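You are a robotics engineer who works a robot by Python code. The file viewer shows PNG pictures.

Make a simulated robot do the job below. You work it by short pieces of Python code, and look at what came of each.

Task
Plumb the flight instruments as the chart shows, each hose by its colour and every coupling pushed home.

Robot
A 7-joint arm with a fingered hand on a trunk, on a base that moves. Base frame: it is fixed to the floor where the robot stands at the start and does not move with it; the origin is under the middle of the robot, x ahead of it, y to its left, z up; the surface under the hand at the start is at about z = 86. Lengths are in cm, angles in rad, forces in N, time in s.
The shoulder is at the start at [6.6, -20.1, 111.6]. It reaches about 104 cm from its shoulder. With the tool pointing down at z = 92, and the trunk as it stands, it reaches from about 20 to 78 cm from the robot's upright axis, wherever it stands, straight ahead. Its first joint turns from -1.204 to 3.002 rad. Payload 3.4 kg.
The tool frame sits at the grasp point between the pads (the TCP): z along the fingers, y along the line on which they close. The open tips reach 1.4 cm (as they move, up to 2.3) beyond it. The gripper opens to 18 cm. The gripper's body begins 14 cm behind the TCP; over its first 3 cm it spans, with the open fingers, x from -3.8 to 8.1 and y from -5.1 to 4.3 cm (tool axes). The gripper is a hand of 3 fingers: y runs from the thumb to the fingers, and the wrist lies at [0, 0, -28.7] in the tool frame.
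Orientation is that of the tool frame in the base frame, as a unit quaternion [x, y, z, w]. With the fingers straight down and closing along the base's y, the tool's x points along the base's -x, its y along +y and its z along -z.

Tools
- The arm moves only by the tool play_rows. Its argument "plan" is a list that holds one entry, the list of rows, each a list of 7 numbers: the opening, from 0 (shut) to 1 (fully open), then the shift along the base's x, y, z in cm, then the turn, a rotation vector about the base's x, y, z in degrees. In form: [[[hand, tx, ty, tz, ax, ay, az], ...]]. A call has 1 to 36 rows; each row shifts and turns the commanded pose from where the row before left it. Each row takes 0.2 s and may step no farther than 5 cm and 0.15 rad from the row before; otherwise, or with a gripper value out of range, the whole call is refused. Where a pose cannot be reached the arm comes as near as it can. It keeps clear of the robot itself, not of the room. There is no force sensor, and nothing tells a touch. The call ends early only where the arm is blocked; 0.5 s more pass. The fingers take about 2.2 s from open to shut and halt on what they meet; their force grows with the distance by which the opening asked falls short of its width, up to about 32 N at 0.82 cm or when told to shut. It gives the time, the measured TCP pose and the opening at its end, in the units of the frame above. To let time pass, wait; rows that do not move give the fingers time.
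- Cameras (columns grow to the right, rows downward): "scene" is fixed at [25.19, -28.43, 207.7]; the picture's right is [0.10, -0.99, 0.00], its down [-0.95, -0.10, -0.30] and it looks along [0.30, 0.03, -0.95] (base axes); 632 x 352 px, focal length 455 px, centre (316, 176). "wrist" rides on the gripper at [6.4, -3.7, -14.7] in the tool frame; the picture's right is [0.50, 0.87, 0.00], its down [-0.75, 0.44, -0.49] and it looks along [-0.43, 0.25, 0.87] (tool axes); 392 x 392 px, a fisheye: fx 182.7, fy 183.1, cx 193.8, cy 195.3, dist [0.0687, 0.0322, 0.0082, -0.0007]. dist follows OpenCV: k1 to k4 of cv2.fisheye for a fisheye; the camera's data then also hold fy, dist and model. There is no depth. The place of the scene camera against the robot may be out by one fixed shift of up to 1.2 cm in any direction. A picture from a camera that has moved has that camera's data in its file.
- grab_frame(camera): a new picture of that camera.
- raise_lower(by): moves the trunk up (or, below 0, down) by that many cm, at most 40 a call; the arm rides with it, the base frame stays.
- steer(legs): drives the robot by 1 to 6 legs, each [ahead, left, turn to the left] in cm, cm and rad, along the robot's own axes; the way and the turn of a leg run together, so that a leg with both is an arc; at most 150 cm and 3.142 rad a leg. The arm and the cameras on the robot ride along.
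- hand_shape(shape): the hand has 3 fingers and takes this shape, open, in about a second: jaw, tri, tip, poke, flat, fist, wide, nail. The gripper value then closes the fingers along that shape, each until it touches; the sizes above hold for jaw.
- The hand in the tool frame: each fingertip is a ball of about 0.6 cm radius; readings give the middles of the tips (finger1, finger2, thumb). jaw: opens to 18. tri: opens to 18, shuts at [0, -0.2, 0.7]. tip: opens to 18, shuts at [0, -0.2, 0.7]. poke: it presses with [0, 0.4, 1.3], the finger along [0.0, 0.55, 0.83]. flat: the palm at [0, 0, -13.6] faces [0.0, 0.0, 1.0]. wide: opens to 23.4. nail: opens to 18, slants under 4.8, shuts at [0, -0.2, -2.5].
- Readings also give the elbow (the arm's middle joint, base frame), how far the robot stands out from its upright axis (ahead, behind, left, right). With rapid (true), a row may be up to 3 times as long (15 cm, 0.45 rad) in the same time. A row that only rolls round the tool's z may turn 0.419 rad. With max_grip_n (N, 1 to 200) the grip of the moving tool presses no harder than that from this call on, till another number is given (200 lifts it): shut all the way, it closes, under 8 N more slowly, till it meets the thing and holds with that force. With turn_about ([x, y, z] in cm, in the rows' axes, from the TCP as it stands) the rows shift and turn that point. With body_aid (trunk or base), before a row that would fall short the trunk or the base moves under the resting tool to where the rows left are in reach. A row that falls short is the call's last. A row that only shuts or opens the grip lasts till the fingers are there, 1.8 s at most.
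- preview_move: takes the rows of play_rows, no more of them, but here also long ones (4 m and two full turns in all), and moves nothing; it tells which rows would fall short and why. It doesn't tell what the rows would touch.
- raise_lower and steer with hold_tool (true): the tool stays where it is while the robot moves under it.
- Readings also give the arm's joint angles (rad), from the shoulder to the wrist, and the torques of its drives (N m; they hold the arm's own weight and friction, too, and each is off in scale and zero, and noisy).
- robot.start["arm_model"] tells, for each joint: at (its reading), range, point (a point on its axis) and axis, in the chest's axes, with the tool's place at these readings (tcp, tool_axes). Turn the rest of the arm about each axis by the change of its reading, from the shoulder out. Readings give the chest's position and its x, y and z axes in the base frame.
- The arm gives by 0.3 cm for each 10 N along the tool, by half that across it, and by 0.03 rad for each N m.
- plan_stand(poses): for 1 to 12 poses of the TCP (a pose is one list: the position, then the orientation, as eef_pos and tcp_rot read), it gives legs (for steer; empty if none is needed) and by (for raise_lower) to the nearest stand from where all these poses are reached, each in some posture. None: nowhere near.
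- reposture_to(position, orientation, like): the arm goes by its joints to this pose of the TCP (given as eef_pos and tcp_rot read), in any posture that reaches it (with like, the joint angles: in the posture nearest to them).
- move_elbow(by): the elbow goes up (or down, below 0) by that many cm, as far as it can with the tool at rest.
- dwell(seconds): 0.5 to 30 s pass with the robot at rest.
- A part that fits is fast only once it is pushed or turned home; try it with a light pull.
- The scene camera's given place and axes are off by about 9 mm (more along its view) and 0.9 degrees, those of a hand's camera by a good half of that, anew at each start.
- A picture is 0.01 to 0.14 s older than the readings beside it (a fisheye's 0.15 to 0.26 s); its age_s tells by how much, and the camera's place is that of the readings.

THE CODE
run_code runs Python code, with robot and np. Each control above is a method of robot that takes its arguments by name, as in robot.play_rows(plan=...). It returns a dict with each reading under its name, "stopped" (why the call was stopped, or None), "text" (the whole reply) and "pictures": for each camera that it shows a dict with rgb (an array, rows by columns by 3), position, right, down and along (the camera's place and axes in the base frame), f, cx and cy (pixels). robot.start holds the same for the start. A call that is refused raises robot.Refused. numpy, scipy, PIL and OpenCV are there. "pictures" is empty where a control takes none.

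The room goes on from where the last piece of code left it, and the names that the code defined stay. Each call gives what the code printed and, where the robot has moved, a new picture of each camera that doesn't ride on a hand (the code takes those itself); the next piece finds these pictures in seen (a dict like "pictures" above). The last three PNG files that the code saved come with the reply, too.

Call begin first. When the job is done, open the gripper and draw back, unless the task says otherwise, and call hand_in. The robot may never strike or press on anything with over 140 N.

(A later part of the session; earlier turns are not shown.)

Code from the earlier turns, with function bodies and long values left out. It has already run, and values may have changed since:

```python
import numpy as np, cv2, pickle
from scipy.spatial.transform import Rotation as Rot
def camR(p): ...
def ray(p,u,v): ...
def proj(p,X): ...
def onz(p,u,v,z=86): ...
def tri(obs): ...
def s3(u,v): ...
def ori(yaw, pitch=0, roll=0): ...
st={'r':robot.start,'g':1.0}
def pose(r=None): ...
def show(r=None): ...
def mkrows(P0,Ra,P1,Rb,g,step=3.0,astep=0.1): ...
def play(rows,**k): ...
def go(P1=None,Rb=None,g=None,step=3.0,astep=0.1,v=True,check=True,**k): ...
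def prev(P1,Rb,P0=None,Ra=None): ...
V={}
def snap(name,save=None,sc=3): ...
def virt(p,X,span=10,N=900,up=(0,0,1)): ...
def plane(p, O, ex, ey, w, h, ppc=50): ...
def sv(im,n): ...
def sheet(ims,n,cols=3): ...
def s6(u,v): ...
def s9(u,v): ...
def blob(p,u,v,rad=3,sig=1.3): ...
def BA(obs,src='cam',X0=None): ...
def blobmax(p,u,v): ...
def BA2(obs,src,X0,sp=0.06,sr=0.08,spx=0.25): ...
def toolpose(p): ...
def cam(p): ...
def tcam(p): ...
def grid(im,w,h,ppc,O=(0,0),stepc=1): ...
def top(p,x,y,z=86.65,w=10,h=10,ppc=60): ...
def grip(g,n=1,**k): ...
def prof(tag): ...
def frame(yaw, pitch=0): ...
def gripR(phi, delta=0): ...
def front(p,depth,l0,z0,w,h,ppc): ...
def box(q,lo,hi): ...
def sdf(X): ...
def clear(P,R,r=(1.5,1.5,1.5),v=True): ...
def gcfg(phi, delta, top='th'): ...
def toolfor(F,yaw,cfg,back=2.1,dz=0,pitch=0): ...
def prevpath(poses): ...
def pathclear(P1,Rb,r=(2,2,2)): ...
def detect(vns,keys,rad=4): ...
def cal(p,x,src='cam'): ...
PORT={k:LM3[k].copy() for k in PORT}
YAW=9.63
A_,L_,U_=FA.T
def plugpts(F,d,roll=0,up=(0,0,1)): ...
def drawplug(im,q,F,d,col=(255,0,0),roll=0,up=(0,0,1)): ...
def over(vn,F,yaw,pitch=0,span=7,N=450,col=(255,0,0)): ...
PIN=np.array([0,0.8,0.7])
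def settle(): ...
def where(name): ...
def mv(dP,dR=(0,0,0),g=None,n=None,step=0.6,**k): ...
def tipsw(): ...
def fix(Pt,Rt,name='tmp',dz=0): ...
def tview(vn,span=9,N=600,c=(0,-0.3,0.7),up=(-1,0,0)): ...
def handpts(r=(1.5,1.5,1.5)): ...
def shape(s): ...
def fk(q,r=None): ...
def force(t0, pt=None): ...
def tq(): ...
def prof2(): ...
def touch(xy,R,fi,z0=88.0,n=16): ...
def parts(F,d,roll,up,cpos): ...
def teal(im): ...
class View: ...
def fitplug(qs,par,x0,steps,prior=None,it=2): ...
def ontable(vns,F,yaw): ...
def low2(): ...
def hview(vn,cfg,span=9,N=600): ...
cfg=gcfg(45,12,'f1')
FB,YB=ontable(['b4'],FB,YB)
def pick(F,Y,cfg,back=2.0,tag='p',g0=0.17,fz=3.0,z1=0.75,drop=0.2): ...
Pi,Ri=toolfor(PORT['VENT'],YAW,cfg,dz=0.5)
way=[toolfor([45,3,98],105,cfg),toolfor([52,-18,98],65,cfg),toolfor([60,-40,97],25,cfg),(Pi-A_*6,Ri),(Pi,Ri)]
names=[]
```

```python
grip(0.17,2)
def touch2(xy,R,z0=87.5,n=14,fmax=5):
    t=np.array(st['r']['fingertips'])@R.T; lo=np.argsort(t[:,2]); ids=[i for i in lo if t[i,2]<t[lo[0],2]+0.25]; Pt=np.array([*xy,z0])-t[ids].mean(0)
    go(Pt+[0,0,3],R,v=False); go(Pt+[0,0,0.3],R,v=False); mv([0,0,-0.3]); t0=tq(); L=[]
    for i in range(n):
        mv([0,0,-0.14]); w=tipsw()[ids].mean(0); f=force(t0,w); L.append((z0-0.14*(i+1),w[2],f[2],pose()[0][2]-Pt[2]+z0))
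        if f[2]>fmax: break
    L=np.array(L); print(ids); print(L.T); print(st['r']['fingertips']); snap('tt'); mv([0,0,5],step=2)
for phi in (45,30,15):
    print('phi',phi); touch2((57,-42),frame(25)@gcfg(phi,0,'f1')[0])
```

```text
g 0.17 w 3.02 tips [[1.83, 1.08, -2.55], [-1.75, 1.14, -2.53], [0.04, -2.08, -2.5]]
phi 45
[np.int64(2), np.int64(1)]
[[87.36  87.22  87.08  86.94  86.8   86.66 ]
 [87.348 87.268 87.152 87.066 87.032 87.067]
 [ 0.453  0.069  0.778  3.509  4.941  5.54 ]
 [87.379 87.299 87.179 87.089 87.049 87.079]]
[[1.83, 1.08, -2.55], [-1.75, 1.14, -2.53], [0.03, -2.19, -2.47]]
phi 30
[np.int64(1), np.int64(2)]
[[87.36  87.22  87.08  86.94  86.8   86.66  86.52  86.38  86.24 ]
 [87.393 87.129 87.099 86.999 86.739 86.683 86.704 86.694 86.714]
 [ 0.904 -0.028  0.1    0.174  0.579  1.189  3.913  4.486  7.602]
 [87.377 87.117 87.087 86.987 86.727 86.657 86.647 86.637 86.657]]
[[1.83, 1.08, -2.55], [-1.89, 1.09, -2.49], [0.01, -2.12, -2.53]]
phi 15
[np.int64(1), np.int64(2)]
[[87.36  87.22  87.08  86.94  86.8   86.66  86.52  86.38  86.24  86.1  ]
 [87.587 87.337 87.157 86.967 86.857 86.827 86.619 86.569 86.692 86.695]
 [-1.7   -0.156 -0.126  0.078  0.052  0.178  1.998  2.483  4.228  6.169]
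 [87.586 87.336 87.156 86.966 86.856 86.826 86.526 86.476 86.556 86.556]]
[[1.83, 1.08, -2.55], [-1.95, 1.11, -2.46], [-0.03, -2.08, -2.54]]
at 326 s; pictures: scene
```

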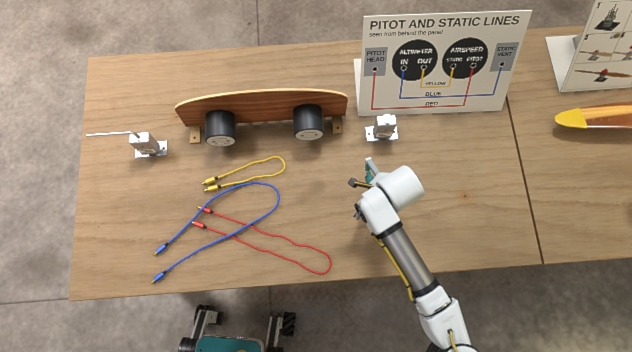

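```python
def wrench(t0,pt):
    r=st['r']; P,R,pts,axs=fk(r['joint angles']); J=np.hstack([np.cross(axs,(pt-pts)/100),axs]); w=np.array([1,1,1,1,5,5,5.])
    return np.linalg.lstsq(J*w[:,None],-(np.array(r['joint torques'])-t0)*w,rcond=None)[0]
def touch3(xy,R,z0=87.6,n=14,fmax=11,yaw=25):
    t=np.array(st['r']['fingertips'])@R.T; lo=np.argsort(t[:,2]); ids=[i for i in lo if t[i,2]<t[lo[0],2]+0.25]; Pt=np.array([*xy,z0])-t[ids].mean(0)
    go(Pt+[0,0,3],R,v=False); go(Pt+[0,0,0.3],R,v=False); mv([0,0,-0.3]); t0=tq()
    for i in range(n):
        mv([0,0,-0.2]); w=tipsw()[ids].mean(0); W=wrench(t0,w); f=frame(yaw).T@W[:3]; m=frame(yaw).T@W[3:]
        if f[2]>2: print(round(z0-0.2*(i+1),2),w[2].round(2),f,m*100,'ahead',round(-m[1]*100/f[2],1),'left',round(m[0]*100/f[2],1))
        if f[2]>fmax: break
    snap('tt'); mv([0,0,5],step=2)
for phi in (30,38,45,52):
    print('phi',phi); touch3((57,-42),frame(25)@gcfg(phi,0,'f1')[0])
sv(cv2.resize(V['tt']['rgb'],(1176,1176),interpolation=cv2.INTER_CUBIC),'b.png')
```

```text
phi 30
86.4 86.8 [2.155 0.782 5.734] [ 5.895 68.658 -0.762] ahead -12.0 left 1.0
86.2 86.74 [-2.239  3.348  8.423] [-46.158 -25.529 -28.133] ahead 3.0 left -5.5
86.0 86.74 [ 1.138  0.277 12.26 ] [27.411 78.681 11.399] ahead -6.4 left 2.2
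phi 38
86.6 86.87 [ 1.79  -1.559  3.422] [28.043 67.013 28.248] ahead -19.6 left 8.2
86.4 86.85 [-0.113 -1.396  6.464] [26.712 37.915 27.277] ahead -5.9 left 4.1
86.2 86.71 [ 0.784 -2.343  8.555] [46.921 46.642 46.082] ahead -5.5 left 5.5
86.0 86.73 [-1.477  0.185 11.559] [ 8.601 17.101 21.018] ahead -1.5 left 0.7
phi 45
86.8 87.0 [-0.779  1.14   2.847] [-18.203   7.607 -12.645] ahead -2.7 left -6.4
86.6 87.04 [-1.189  1.204  4.636] [-10.395  -2.927   2.065] ahead 0.6 left -2.2
86.4 87.01 [-1.687  0.69   7.077] [-3.053 11.663 15.275] ahead -1.6 left -0.4
86.2 86.89 [-2.118  2.6   10.949] [-20.851  35.628  10.185] ahead -3.3 left -1.9
86.0 86.88 [-0.473 -0.136 13.925] [24.07  91.576 61.017] ahead -6.6 left 1.7
phi 52
87.2 87.31 [-1.473 -0.078  2.588] [ -5.219 -10.034   4.58 ] ahead 3.9 left -2.0
87.0 87.21 [-1.043 -0.251  4.241] [ 2.671 21.625 23.87 ] ahead -5.1 left 0.6
86.8 87.23 [-2.234  0.783  6.924] [-13.633  24.81    7.753] ahead -3.6 left -2.0
86.6 87.23 [-2.486  0.782  9.586] [-1.219 45.953 32.475] ahead -4.8 left -0.1
86.4 87.19 [-1.215 -1.029 11.966] [13.76  68.145 58.636] ahead -5.7 left 1.1
at 361 s; pictures: scene, b.png
```

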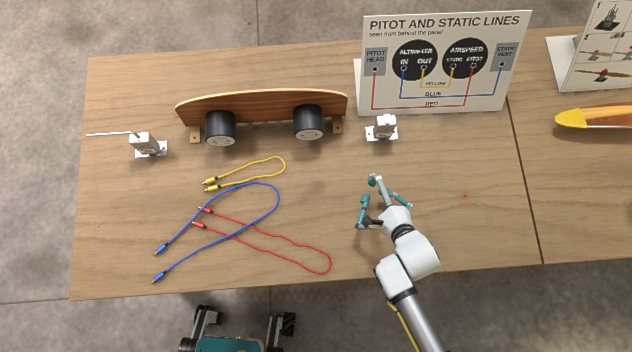

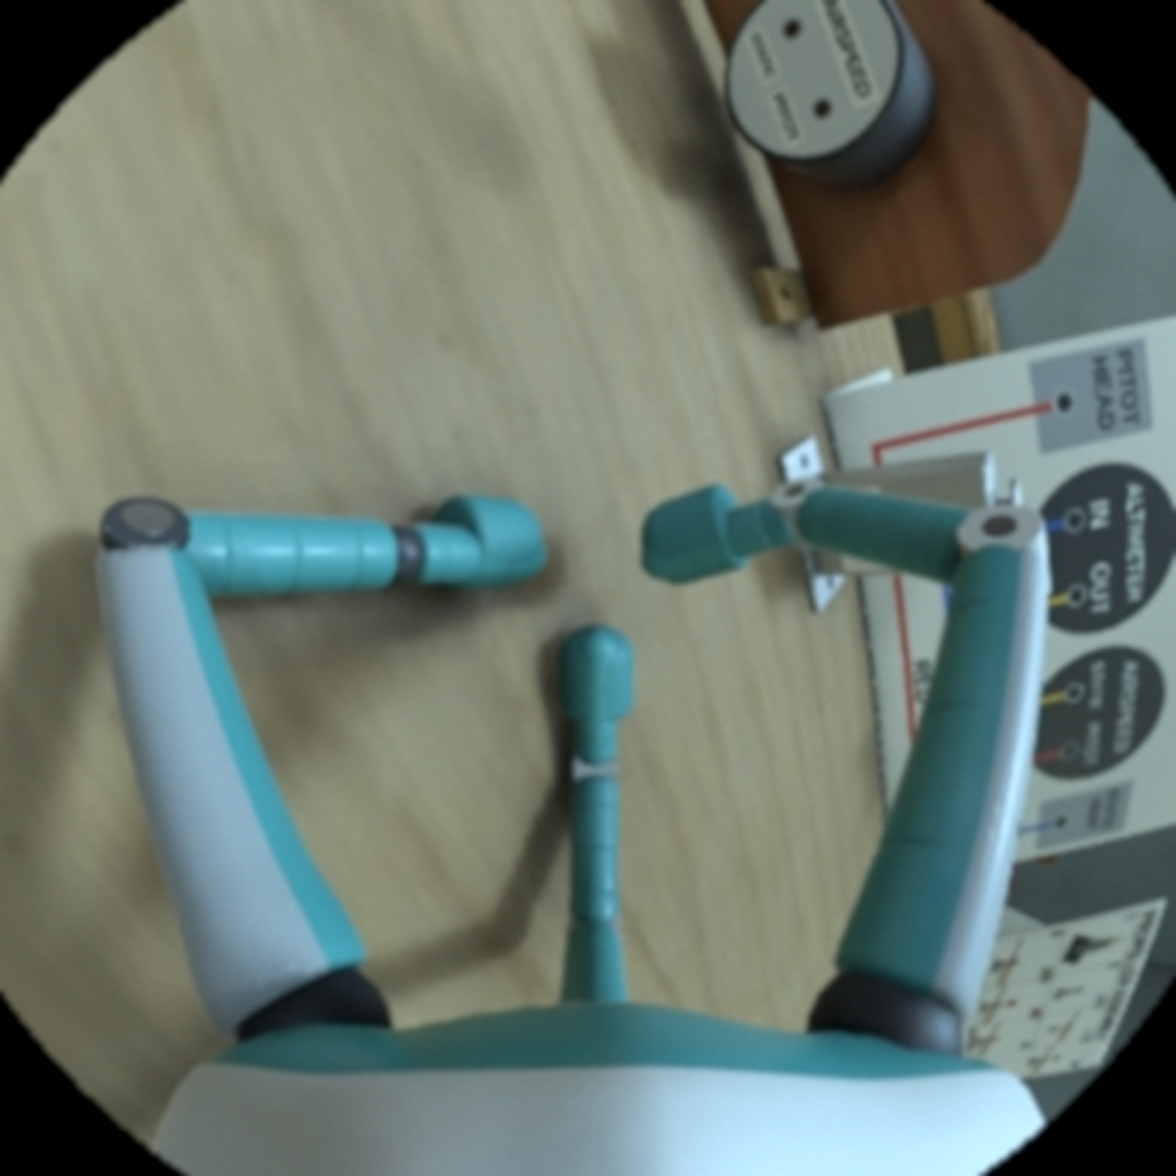

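```python
mv([0,0,10],step=3)
go([50,-25,106],ori(0,10),v=False)
shape('jaw'); grip(0.4,1)
go([42,8,104],ori(70,0),v=False)
go([38,13,94],ori(130,0)); settle(); snap('b5')
sheet([top(V['b5'],37,13,86.72,14,14,60)],'a.png',1)
```

```text
g 0.4 w 7.19 tips [[3.69, 2.08, 0.69], [-3.68, 2.08, 0.7], [0.04, -4.18, 0.7]]
t 376.5 pos [37.82 12.9  94.31] yaw,roll,pitch [129.69  -0.31   0.15] w 7.2 stop None q [1.822, 0.145, -1.33, 2.159, 1.794, -1.723, -1.791]
at 377 s; pictures: scene, a.png
```

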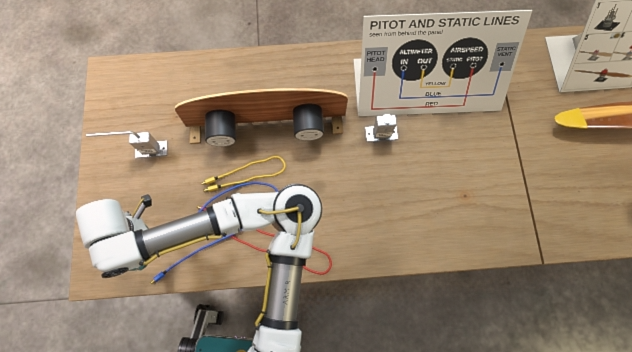

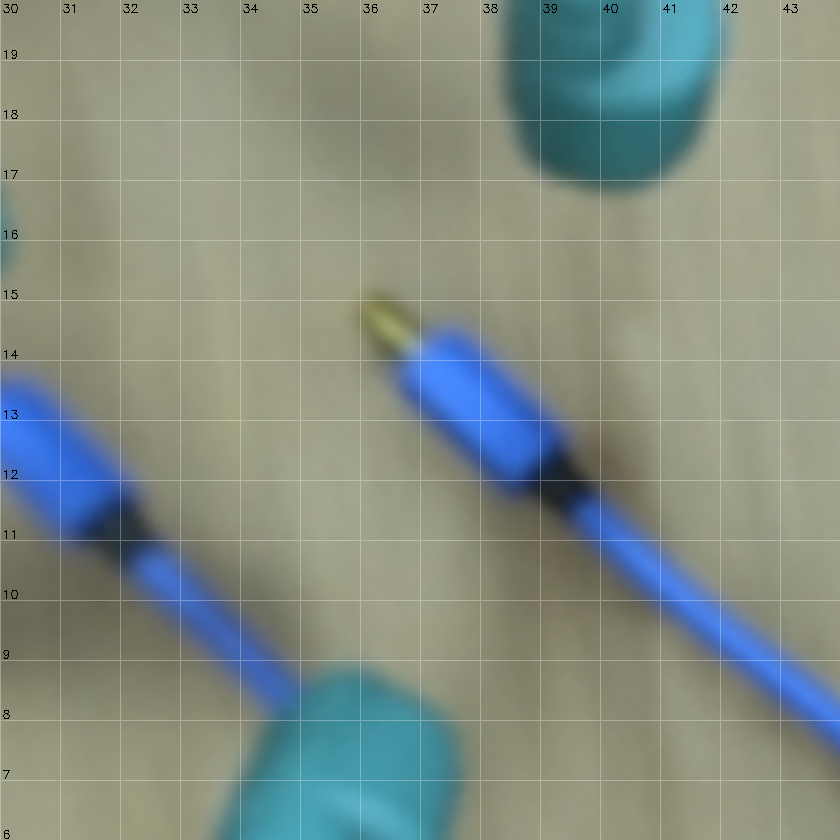

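```python
FB,YB=ontable(['b5'],[37.05,14.1],135)
def acfg(mirror=False,lean=0):
    # upright grip: tool axes in the plug frame, and the point of the plug's axis between the tips
    G=ori(0,lean); pin=np.array([0,-0.45,0.7])
    if mirror:
        Z=Rot.from_euler('z',60,degrees=True).as_matrix(); G=G@Z; pin=Z.T@np.array([0,0.45,0.7])
    return G,pin
def pickA(F,Y,cfg,back=2.0,tag='p',g0=0.18,fz=8.0,gn=10,pre=True):
    Fr=frame(Y); Pg,Rg=toolfor(F,Y,cfg,back=back)
    c=[x for x in clear(Pg,Rg,(2.3,2.3,2.3),False) if x[2]!='table'][:3]; print(c); assert c[0][0]>0.3
    if pre: go(Pg+[0,0,2.5],Rg,g=g0,v=False)
    grip(g0,1,max_grip_n=gn)
    fix(Pg+[0,0,2.5],Rg,dz=-1.1); fix(Pg+[0,0,1.4],Rg,dz=-1.1); t0=tq()
    for i in range(9):
        mv([0,0,-0.15]); f=force(t0); print(round(0.3-0.15*(i+1),2),f,tipsw()[:,2])
        if f[2]>fz: break
    snap(tag+'1')
    for j in range(3):
        grip(0,1); print(force(t0),(tipsw()-F)@Fr)
    snap(tag+'2')
    return t0
cfg=acfg(); t0=pickA(FB,YB,cfg)
sheet([hview(v,cfg) for v in ('p1','p2')],'a.png',2)
```

```text
plug [37.111 14.019] 136.46940272660203 320.21521554516363
[(19.42, 'cam', 'head'), (19.85, 'cam', 'tube'), (21.01, 'th', 'head')]
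g 0.18 w 3.04 tips [[1.92, 1.08, 0.76], [-1.97, 1.12, 0.71], [-0.01, -2.17, 0.82]]
fix [0.072 0.064 0.085] [ 0.055 -0.078 -0.122]
fix [-0.044 -0.149 -0.015] [ 0.088 -0.085 -0.185]
0.15 [ 0.05   0.247 -0.062] [86.661 86.745 86.624]
0.0 [-0.47   0.891  2.59 ] [86.787 86.774 86.658]
-0.15 [-0.228  0.345  5.091] [86.677 86.664 86.708]
-0.3 [-0.045  0.246  8.408] [86.69 86.63 86.66]
g 0 w 2.07 tips [[1.34, 0.77, 0.66], [-1.41, 0.92, 0.71], [-0.01, -1.7, 0.9]]
[1.418 2.411 8.088] [[-3.472  0.904  0.017]
 [-0.723  1.059 -0.035]
 [-2.118 -1.564 -0.212]]
g 0 w 1.86 tips [[0.64, 0.47, 0.49], [-0.49, 0.63, 0.38], [-0.02, -1.48, 0.59]]
[1.407 0.942 6.089] [[-2.895  0.751  0.078]
 [-1.765  0.912  0.185]
 [-2.235 -1.2   -0.01 ]]
g 0 w 1.86 tips [[0.64, 0.47, 0.49], [-0.49, 0.63, 0.38], [-0.02, -1.48, 0.59]]
[1.552 0.999 5.604] [[-2.895  0.751  0.068]
 [-1.765  0.912  0.175]
 [-2.235 -1.2   -0.02 ]]
at 386 s; pictures: scene, a.png
```

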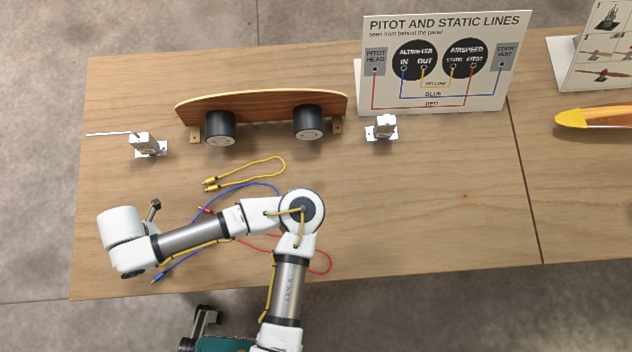

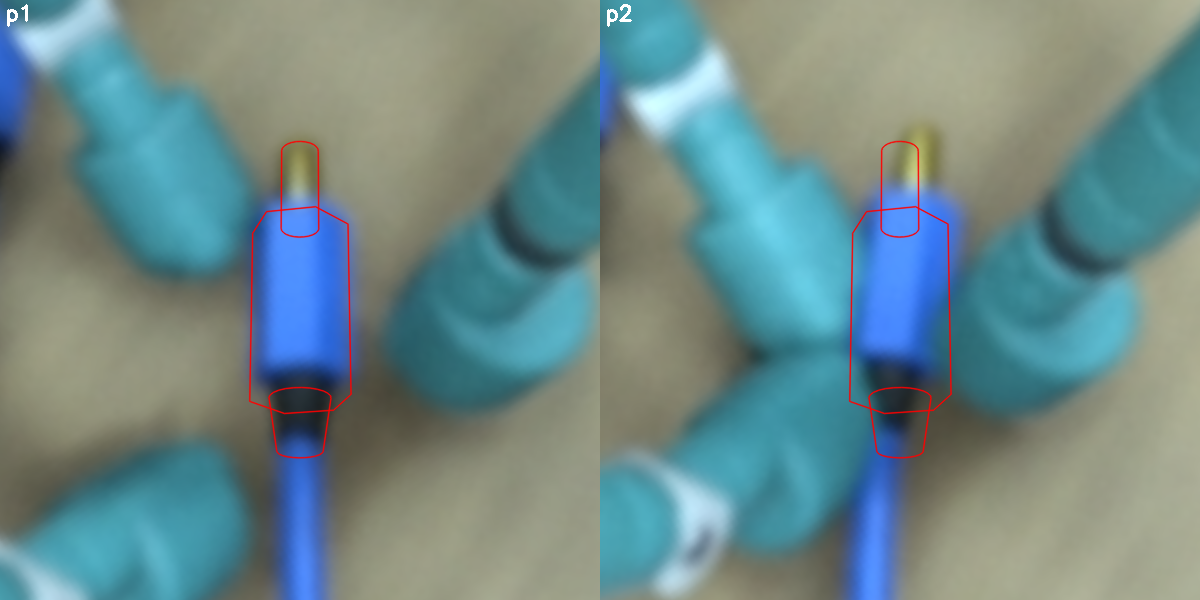

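```python
mv([0,0,1.6],step=0.8); settle(); snap('p3'); print(st['r']['fingertips'])
names=['p2','p3']
def gap():
    t=np.array(st['r']['fingertips']); return round(float(np.hypot(t[:,0],t[:,1]).mean()),2)
for f in (10,15,22,32):
    grip(0,1,max_grip_n=f); st['r']=robot.dwell(seconds=3); snap('a_%d'%f); names.append('a_%d'%f); print(st['r']['grip_width'],st['r']['fingertips'],gap())
    if gap()<0.65: break
sheet([hview(v,cfg) for v in names],'a.png',3)
```

```text
[[0.56, 0.52, 0.56], [-0.49, 0.63, 0.38], [0.03, -1.28, 0.53]]
g 0 w 1.64 tips [[0.56, 0.52, 0.56], [-0.49, 0.63, 0.38], [0.03, -1.28, 0.53]]
1.64 [[0.56, 0.52, 0.56], [-0.49, 0.63, 0.38], [0.03, -1.28, 0.53]] 0.95
g 0 w 1.45 tips [[0.39, 0.52, 0.46], [-0.49, 0.63, 0.47], [0.06, -1.28, 0.55]]
1.43 [[0.39, 0.52, 0.46], [-0.49, 0.63, 0.47], [0.06, -1.28, 0.55]] 0.91
g 0 w 1.43 tips [[0.29, 0.56, 0.44], [-0.49, 0.63, 0.47], [0.04, -1.06, 0.45]]
1.39 [[0.29, 0.56, 0.44], [-0.49, 0.63, 0.47], [0.04, -1.06, 0.45]] 0.83
g 0 w 1.35 tips [[0.29, 0.56, 0.44], [-0.49, 0.63, 0.47], [0.06, -0.9, 0.51]]
1.38 [[0.29, 0.56, 0.44], [-0.43, 0.57, 0.42], [0.06, -0.9, 0.51]] 0.75
at 406 s; pictures: scene, a.png
```

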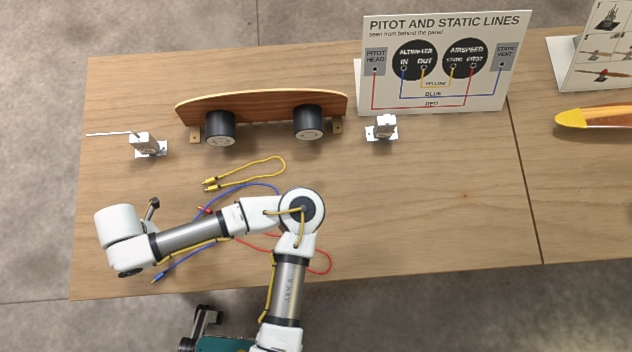

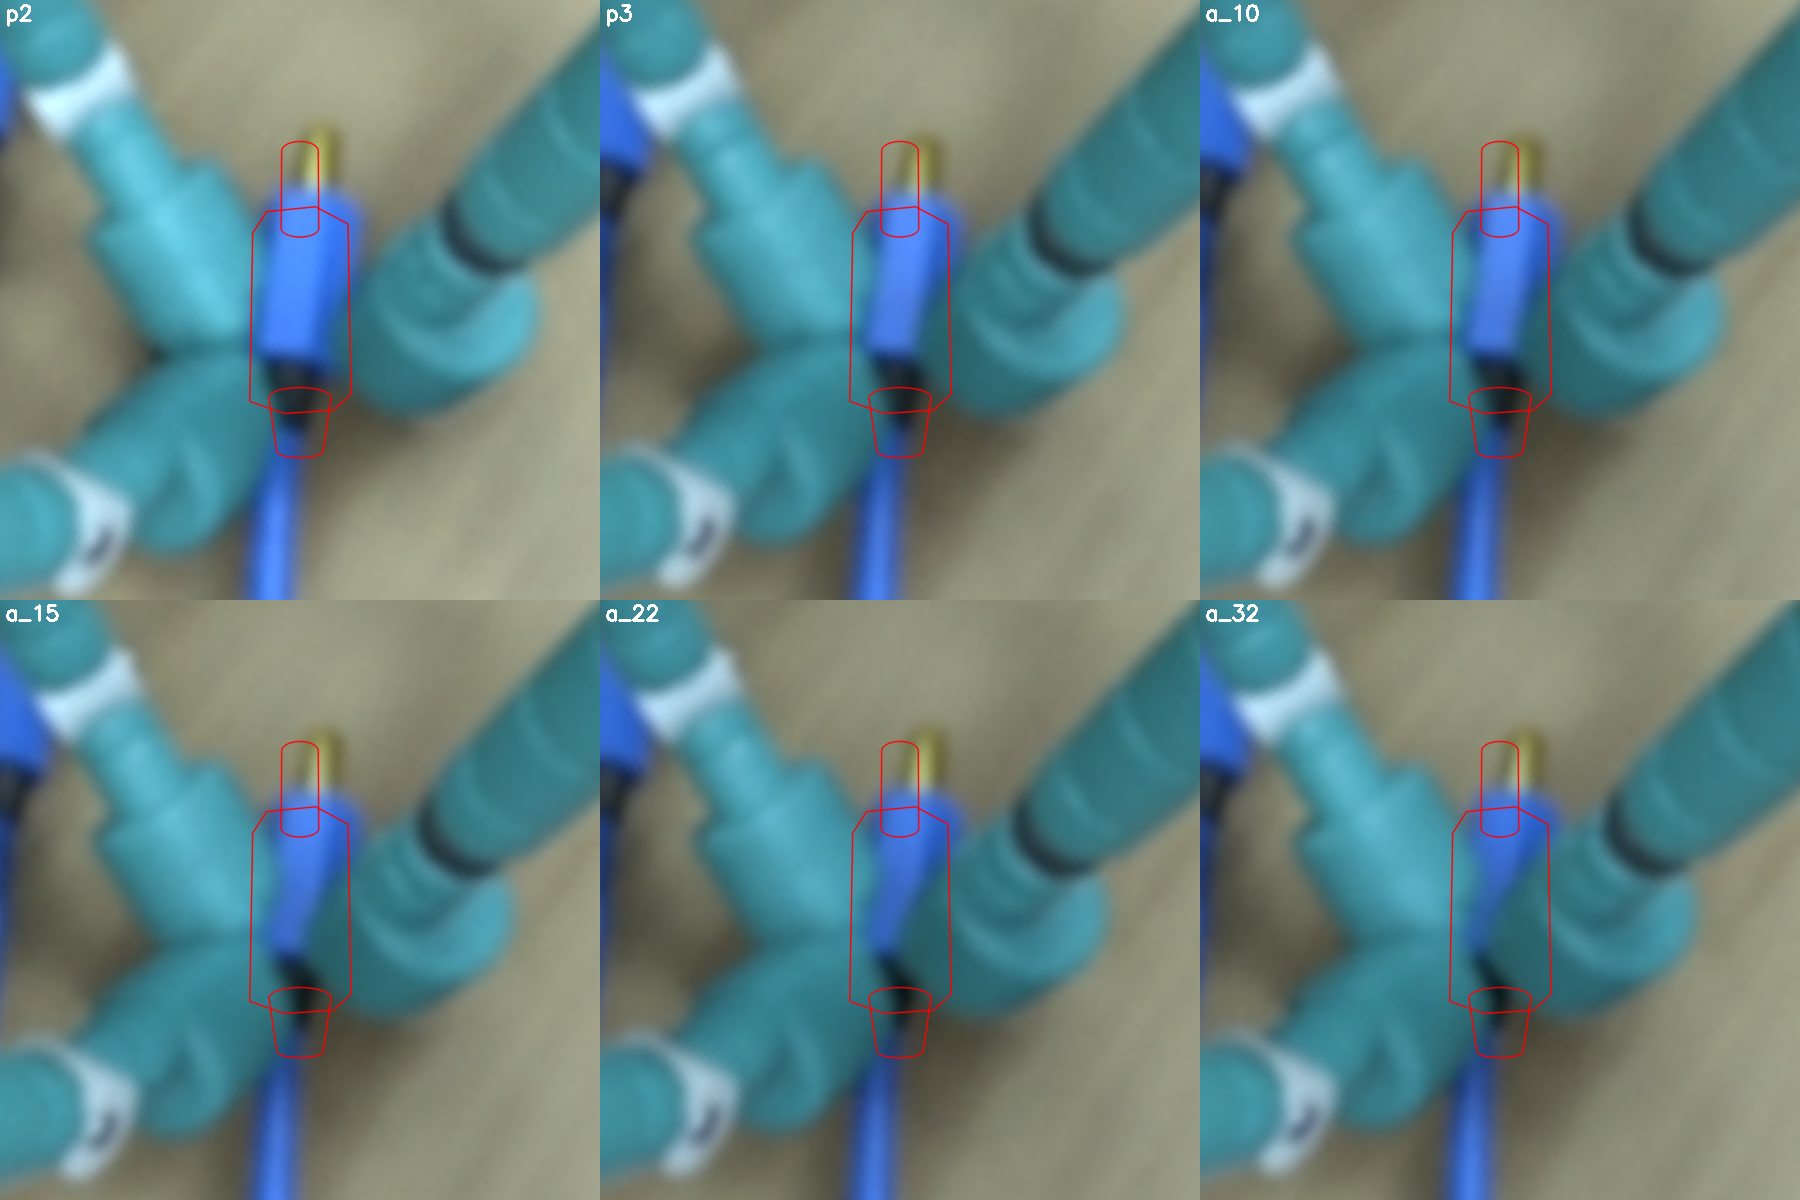

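```python
grip(0,1,max_grip_n=24)
def held(): 
    t=np.array(st['r']['fingertips']); return st['r']['grip_width']>0.7 and gap()>0.55
def carry(way,cfg,step=1.5,astep=0.07):
    names=[]
    for i,(P1,R1) in enumerate(way):
        pc=pathclear(P1,R1,(0.8,0.8,1.0)); 
        if pc[0][0]<0.5 and pc[0][2]!='table': print('path blocked',pc); break
        r=go(P1,R1,step=step,astep=astep); snap('c%d'%i); names.append('c%d'%i); print(st['r']['fingertips'])
        if not held() or r['stopped']: print('LOST/STOP'); break
    return names
mv([0,0,4],step=1); 
way=[toolfor([41,10,97],128,cfg),toolfor([46,2,98],105,cfg),toolfor([52,-18,98],65,cfg),toolfor([60,-38,97],25,cfg),toolfor(PORT['VENT']-A_*7,YAW,cfg)]
prevpath(way+[toolfor(PORT['VENT'],YAW,cfg)])
names=carry(way,cfg)
sheet([hview(v,cfg) for v in names],'a.png',3)
```

```text
g 0 w 1.31 tips [[0.29, 0.56, 0.44], [-0.45, 0.54, 0.55], [-0.05, -0.95, 0.52]]
8 every row is in reach
fingertips at the last pose, as now bent (base frame): [[72.4, -43.7, 93.2], [73.2, -43.5, 93.3], [72.9, -44.3, 93.3]]
t 409.7 pos [41.99  7.96 97.57] yaw,roll,pitch [127.9    0.1   -0.05] w 0.02 stop None q [1.918, 0.284, -1.3, 2.133, 1.901, -1.745, -1.902]
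[[0.3, 0.29, 0.8], [-0.34, 0.34, 0.65], [0.02, -0.22, 0.5]]
LOST/STOP
at 410 s; pictures: scene, a.png
```

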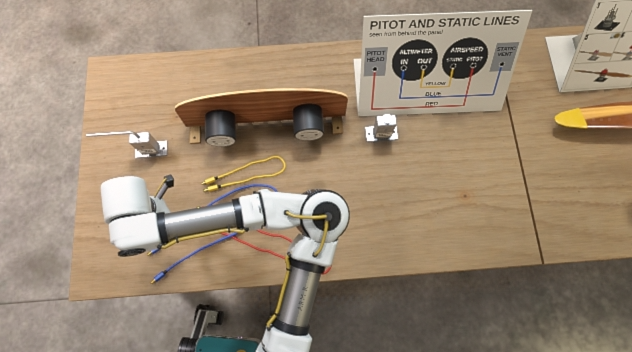

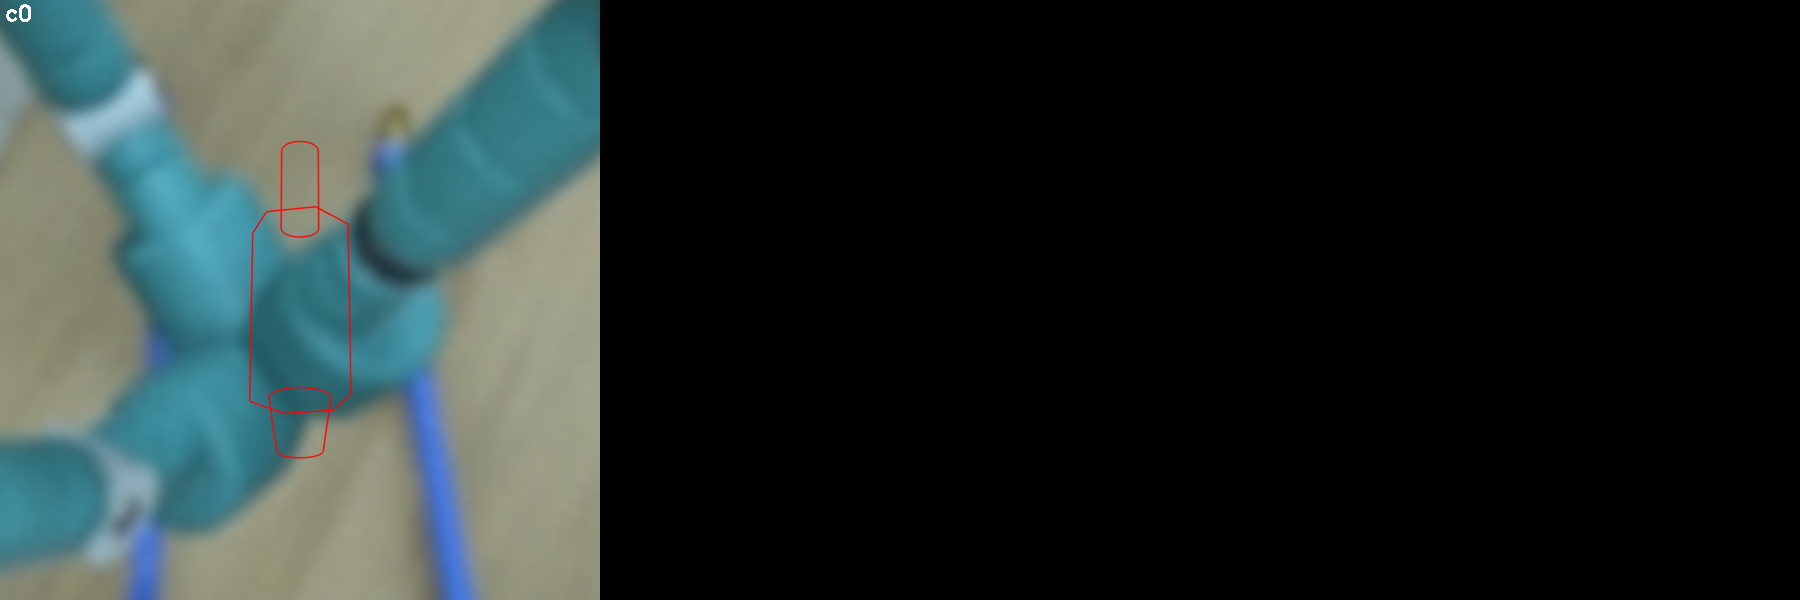

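```python
mv([0,0,4],step=2); shape('nail'); grip(0.26,1,max_grip_n=5)
go([39,11,90],ori(132,0)); settle(); snap('b6')
sheet([top(V['b6'],37,13,86.72,14,14,60)],'a.png',1)
```

```text
g 0.26 w 4.55 tips [[2.49, 1.55, -2.47], [-2.59, 1.44, -2.5], [0.02, -2.91, -2.59]]
t 416.0 pos [38.83 11.08 89.97] yaw,roll,pitch [131.84  -0.16   0.2 ] w 4.7 stop None q [1.878, 0.213, -1.473, 2.21, 1.761, -1.585, -1.868]
at 416 s; pictures: scene, a.png
```

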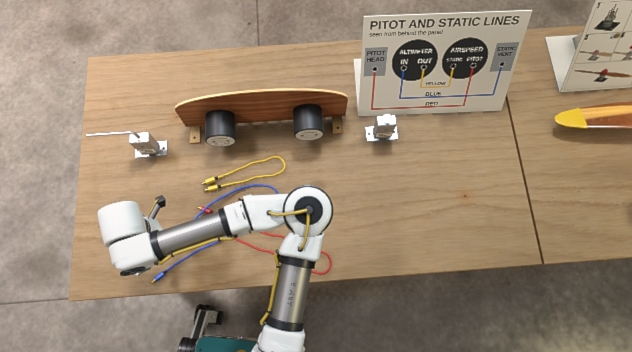

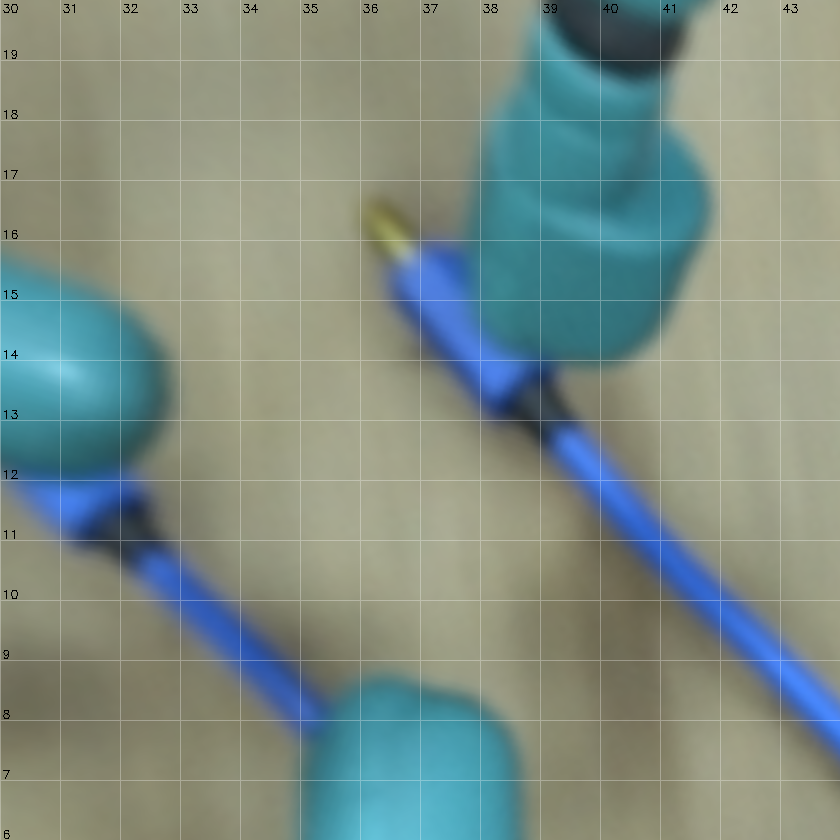

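```python
FB,YB=ontable(['b6'],[36.95,15.55],131)
def acfg(mirror=False,lean=0):
    G=ori(0,lean); pin=np.array([0,-0.45,PIN[2]])
    if mirror:
        Z=Rot.from_euler('z',60,degrees=True).as_matrix(); G=G@Z; pin=Z.T@np.array([0,0.45,PIN[2]])
    return G,pin
cfg=acfg(); t0=pickA(FB,YB,cfg,back=1.7,g0=0.19,fz=4,gn=5)
mv([0,0,1.6],step=0.8); settle(); snap('p3'); print(st['r']['fingertips'],st['r']['grip_width'])
sheet([hview(v,cfg) for v in ('p1','p2','p3')],'a.png',3)
```

```text
plug [37.092 15.426] 130.22897469069815 296.0162164613482
[(18.8, 'th', 'head'), (18.85, 'cam', 'head'), (19.88, 'cam', 'tube')]
g 0.19 w 3.36 tips [[2.07, 1.22, -2.56], [-2.02, 1.17, -2.4], [-0.1, -2.29, -2.37]]
fix [-0.046  0.16  -0.242] [ 0.174 -0.092 -0.004]
fix [-0.048 -0.172  0.059] [ 0.148  0.346 -0.044]
0.15 [ 0.062 -0.351  0.239] [86.922 86.77  86.718]
0.0 [-0.331 -0.169  1.758] [86.892 86.74  86.818]
-0.15 [ 0.337 -0.033  3.535] [86.716 86.59  86.764]
-0.3 [ 0.225 -0.147  5.831] [86.69  86.594 86.626]
g 0 w 1.85 tips [[1.33, 0.71, -2.49], [-1.29, 0.81, -2.37], [0.03, -1.64, -2.5]]
[1.49  1.436 5.511] [[-3.159  1.068 -0.027]
 [-0.538  1.166 -0.138]
 [-1.86  -1.283 -0.006]]
g 0 w 1.94 tips [[1.11, 0.71, -2.6], [-1.09, 0.69, -2.53], [-0.01, -1.61, -2.56]]
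[1.323 1.053 3.327] [[-2.746  1.134 -0.084]
 [-0.545  1.117 -0.148]
 [-1.622 -1.184 -0.118]]
g 0 w 1.86 tips [[1.11, 0.71, -2.6], [-1.09, 0.69, -2.53], [-0.01, -1.61, -2.56]]
[1.038 1.018 3.825] [[-2.739  1.142 -0.044]
 [-0.539  1.125 -0.108]
 [-1.616 -1.177 -0.078]]
[[1.14, 0.64, -2.58], [-1.09, 0.69, -2.53], [0.04, -1.62, -2.44]] 1.76
at 426 s; pictures: scene, a.png
```

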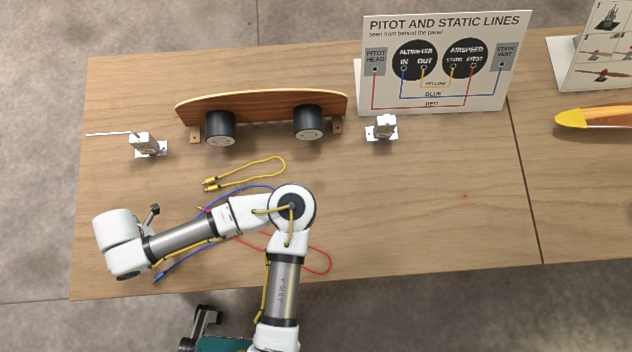

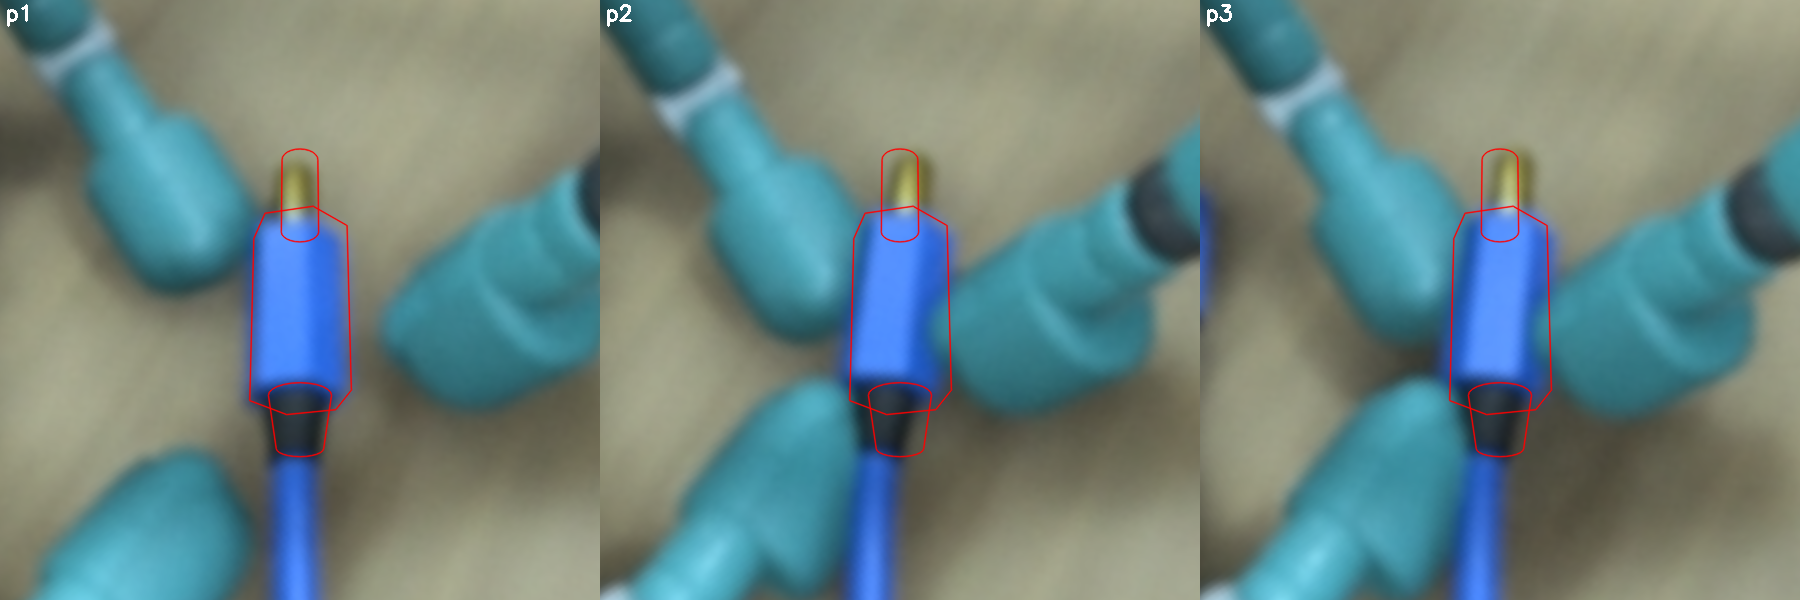

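```python
names=['p3']
for i,f in enumerate((9,14,20,5)):
    grip(0,1,max_grip_n=f); st['r']=robot.dwell(seconds=2); n='a%d_%d'%(i,f); snap(n); names.append(n); print(st['r']['grip_width'],st['r']['fingertips'],gap())
    if gap()<0.65: break
sheet([hview(v,cfg) for v in names],'a.png',3)
```

```text
g 0 w 1.48 tips [[0.93, 0.7, -2.56], [-0.91, 0.56, -2.64], [0.06, -1.5, -2.42]]
1.47 [[0.93, 0.7, -2.56], [-0.91, 0.56, -2.64], [0.06, -1.5, -2.42]] 1.24
g 0 w 1.56 tips [[0.93, 0.64, -2.72], [-0.81, 0.63, -2.73], [0.02, -1.43, -2.59]]
1.55 [[0.8, 0.66, -2.75], [-0.81, 0.63, -2.73], [-0.02, -1.55, -2.63]] 1.2
g 0 w 1.43 tips [[0.73, 0.64, -2.82], [-0.64, 0.59, -2.72], [0.01, -1.39, -2.64]]
1.34 [[0.74, 0.62, -2.69], [-0.58, 0.54, -2.67], [0.01, -1.39, -2.64]] 1.05
g 0 w 1.3 tips [[0.83, 0.72, -2.52], [-0.77, 0.55, -2.57], [-0.05, -1.5, -2.5]]
1.39 [[0.83, 0.72, -2.52], [-0.75, 0.62, -2.56], [-0.05, -1.5, -2.5]] 1.19
at 437 s; pictures: scene, a.png
```

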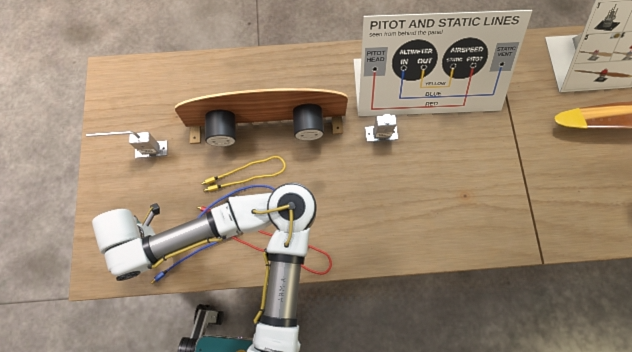

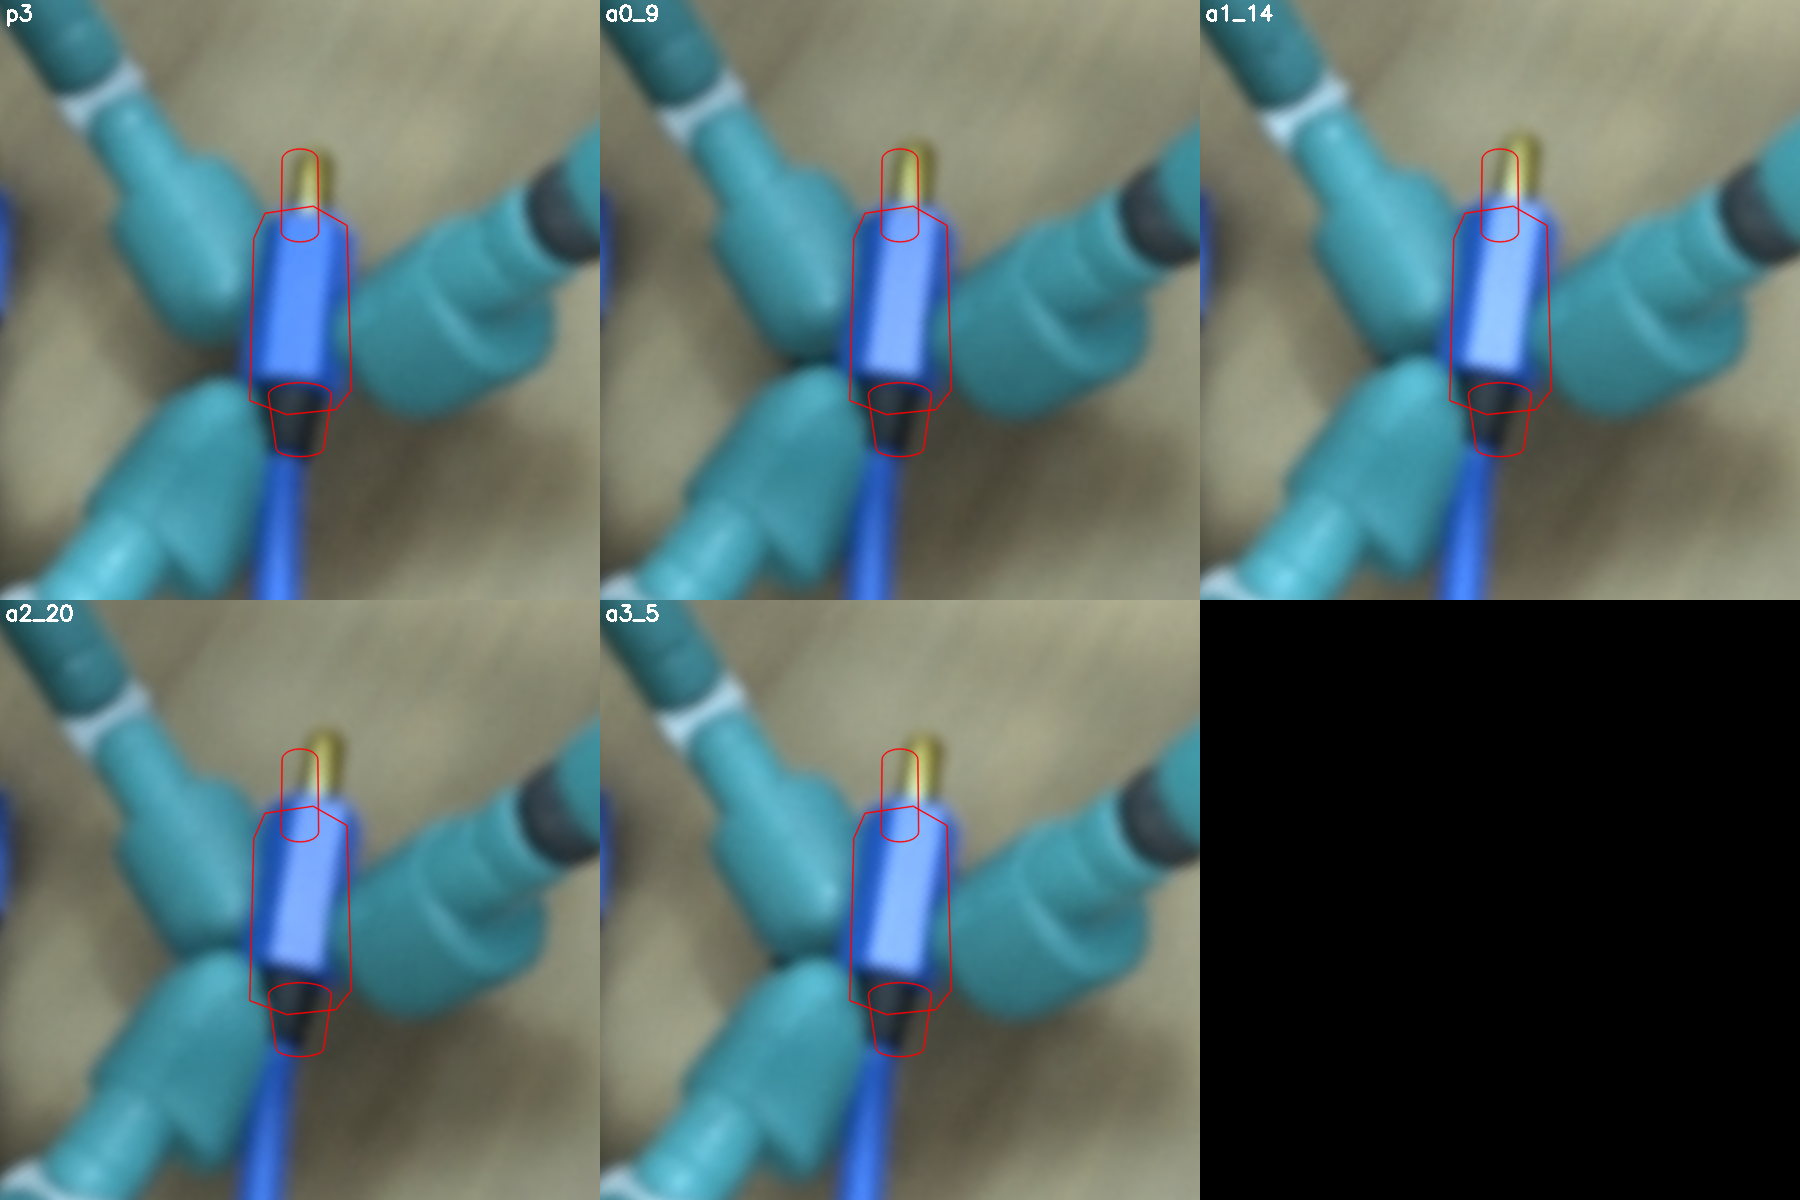

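```python
mv([0,0,-1.2],step=0.6); grip(0.19,2); mv([0,0,2.4],step=1.2); settle(); snap('b7')
FB,YB=ontable(['b7'],FB,YB)
t0=pickA(FB,YB,cfg,back=2.3,g0=0.19,fz=4,gn=5)
mv([0,0,1.6],step=0.8); settle(); snap('p3'); print(st['r']['fingertips'],st['r']['grip_width'])
grip(0,1,max_grip_n=12); st['r']=robot.dwell(seconds=1.5); snap('p4'); print(st['r']['fingertips'],st['r']['grip_width'])
sheet([hview(v,cfg) for v in ('p1','p2','p3','p4')],'a.png',2)
```

```text
g 0.19 w 3.48 tips [[1.99, 1.2, -2.54], [-1.95, 1.11, -2.43], [0.0, -2.31, -2.5]]
plug [36.856 15.891] 125.28674153809547 456.82271433506776
[(18.49, 'th', 'head'), (19.34, 'cam', 'head'), (19.81, 'th', 'tube')]
g 0.19 w 3.48 tips [[1.99, 1.2, -2.54], [-1.95, 1.11, -2.43], [0.0, -2.31, -2.5]]
fix [-0.002  0.077  0.023] [-0.254  0.259  0.08 ]
fix [0.041 0.099 0.072] [ 0.31  -0.176  0.093]
0.15 [ 0.424 -0.639  1.48 ] [87.004 86.904 86.972]
0.0 [ 0.42  -0.575  1.522] [86.834 86.734 86.802]
-0.15 [ 0.502 -0.298  2.646] [86.81  86.714 86.786]
-0.3 [-0.379  0.95   4.514] [86.746 86.654 86.89 ]
g 0 w 1.59 tips [[0.84, 0.56, -2.62], [-0.88, 0.74, -2.74], [-0.01, -1.51, -2.58]]
[0.898 0.27  3.767] [[-2.997  0.978  0.095]
 [-1.278  1.159  0.221]
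 [-2.145 -1.092  0.064]]
g 0 w 1.58 tips [[0.72, 0.63, -2.55], [-0.88, 0.74, -2.74], [-0.01, -1.51, -2.58]]
[0.979 0.365 3.397] [[-2.877  1.048  0.026]
 [-1.278  1.159  0.221]
 [-2.145 -1.092  0.064]]
g 0 w 1.58 tips [[0.72, 0.63, -2.55], [-0.88, 0.74, -2.74], [-0.01, -1.51, -2.58]]
[0.867 0.365 3.464] [[-2.877  1.048  0.026]
 [-1.278  1.159  0.221]
 [-2.145 -1.092  0.064]]
[[0.72, 0.63, -2.55], [-0.88, 0.74, -2.74], [0.05, -1.47, -2.49]] 1.5
g 0 w 1.34 tips [[0.5, 0.53, -2.86], [-0.59, 0.58, -2.78], [-0.01, -1.4, -2.59]]
[[0.45, 0.43, -2.68], [-0.6, 0.58, -2.68], [0.02, -1.49, -2.59]] 1.27
at 453 s; pictures: scene, a.png
```

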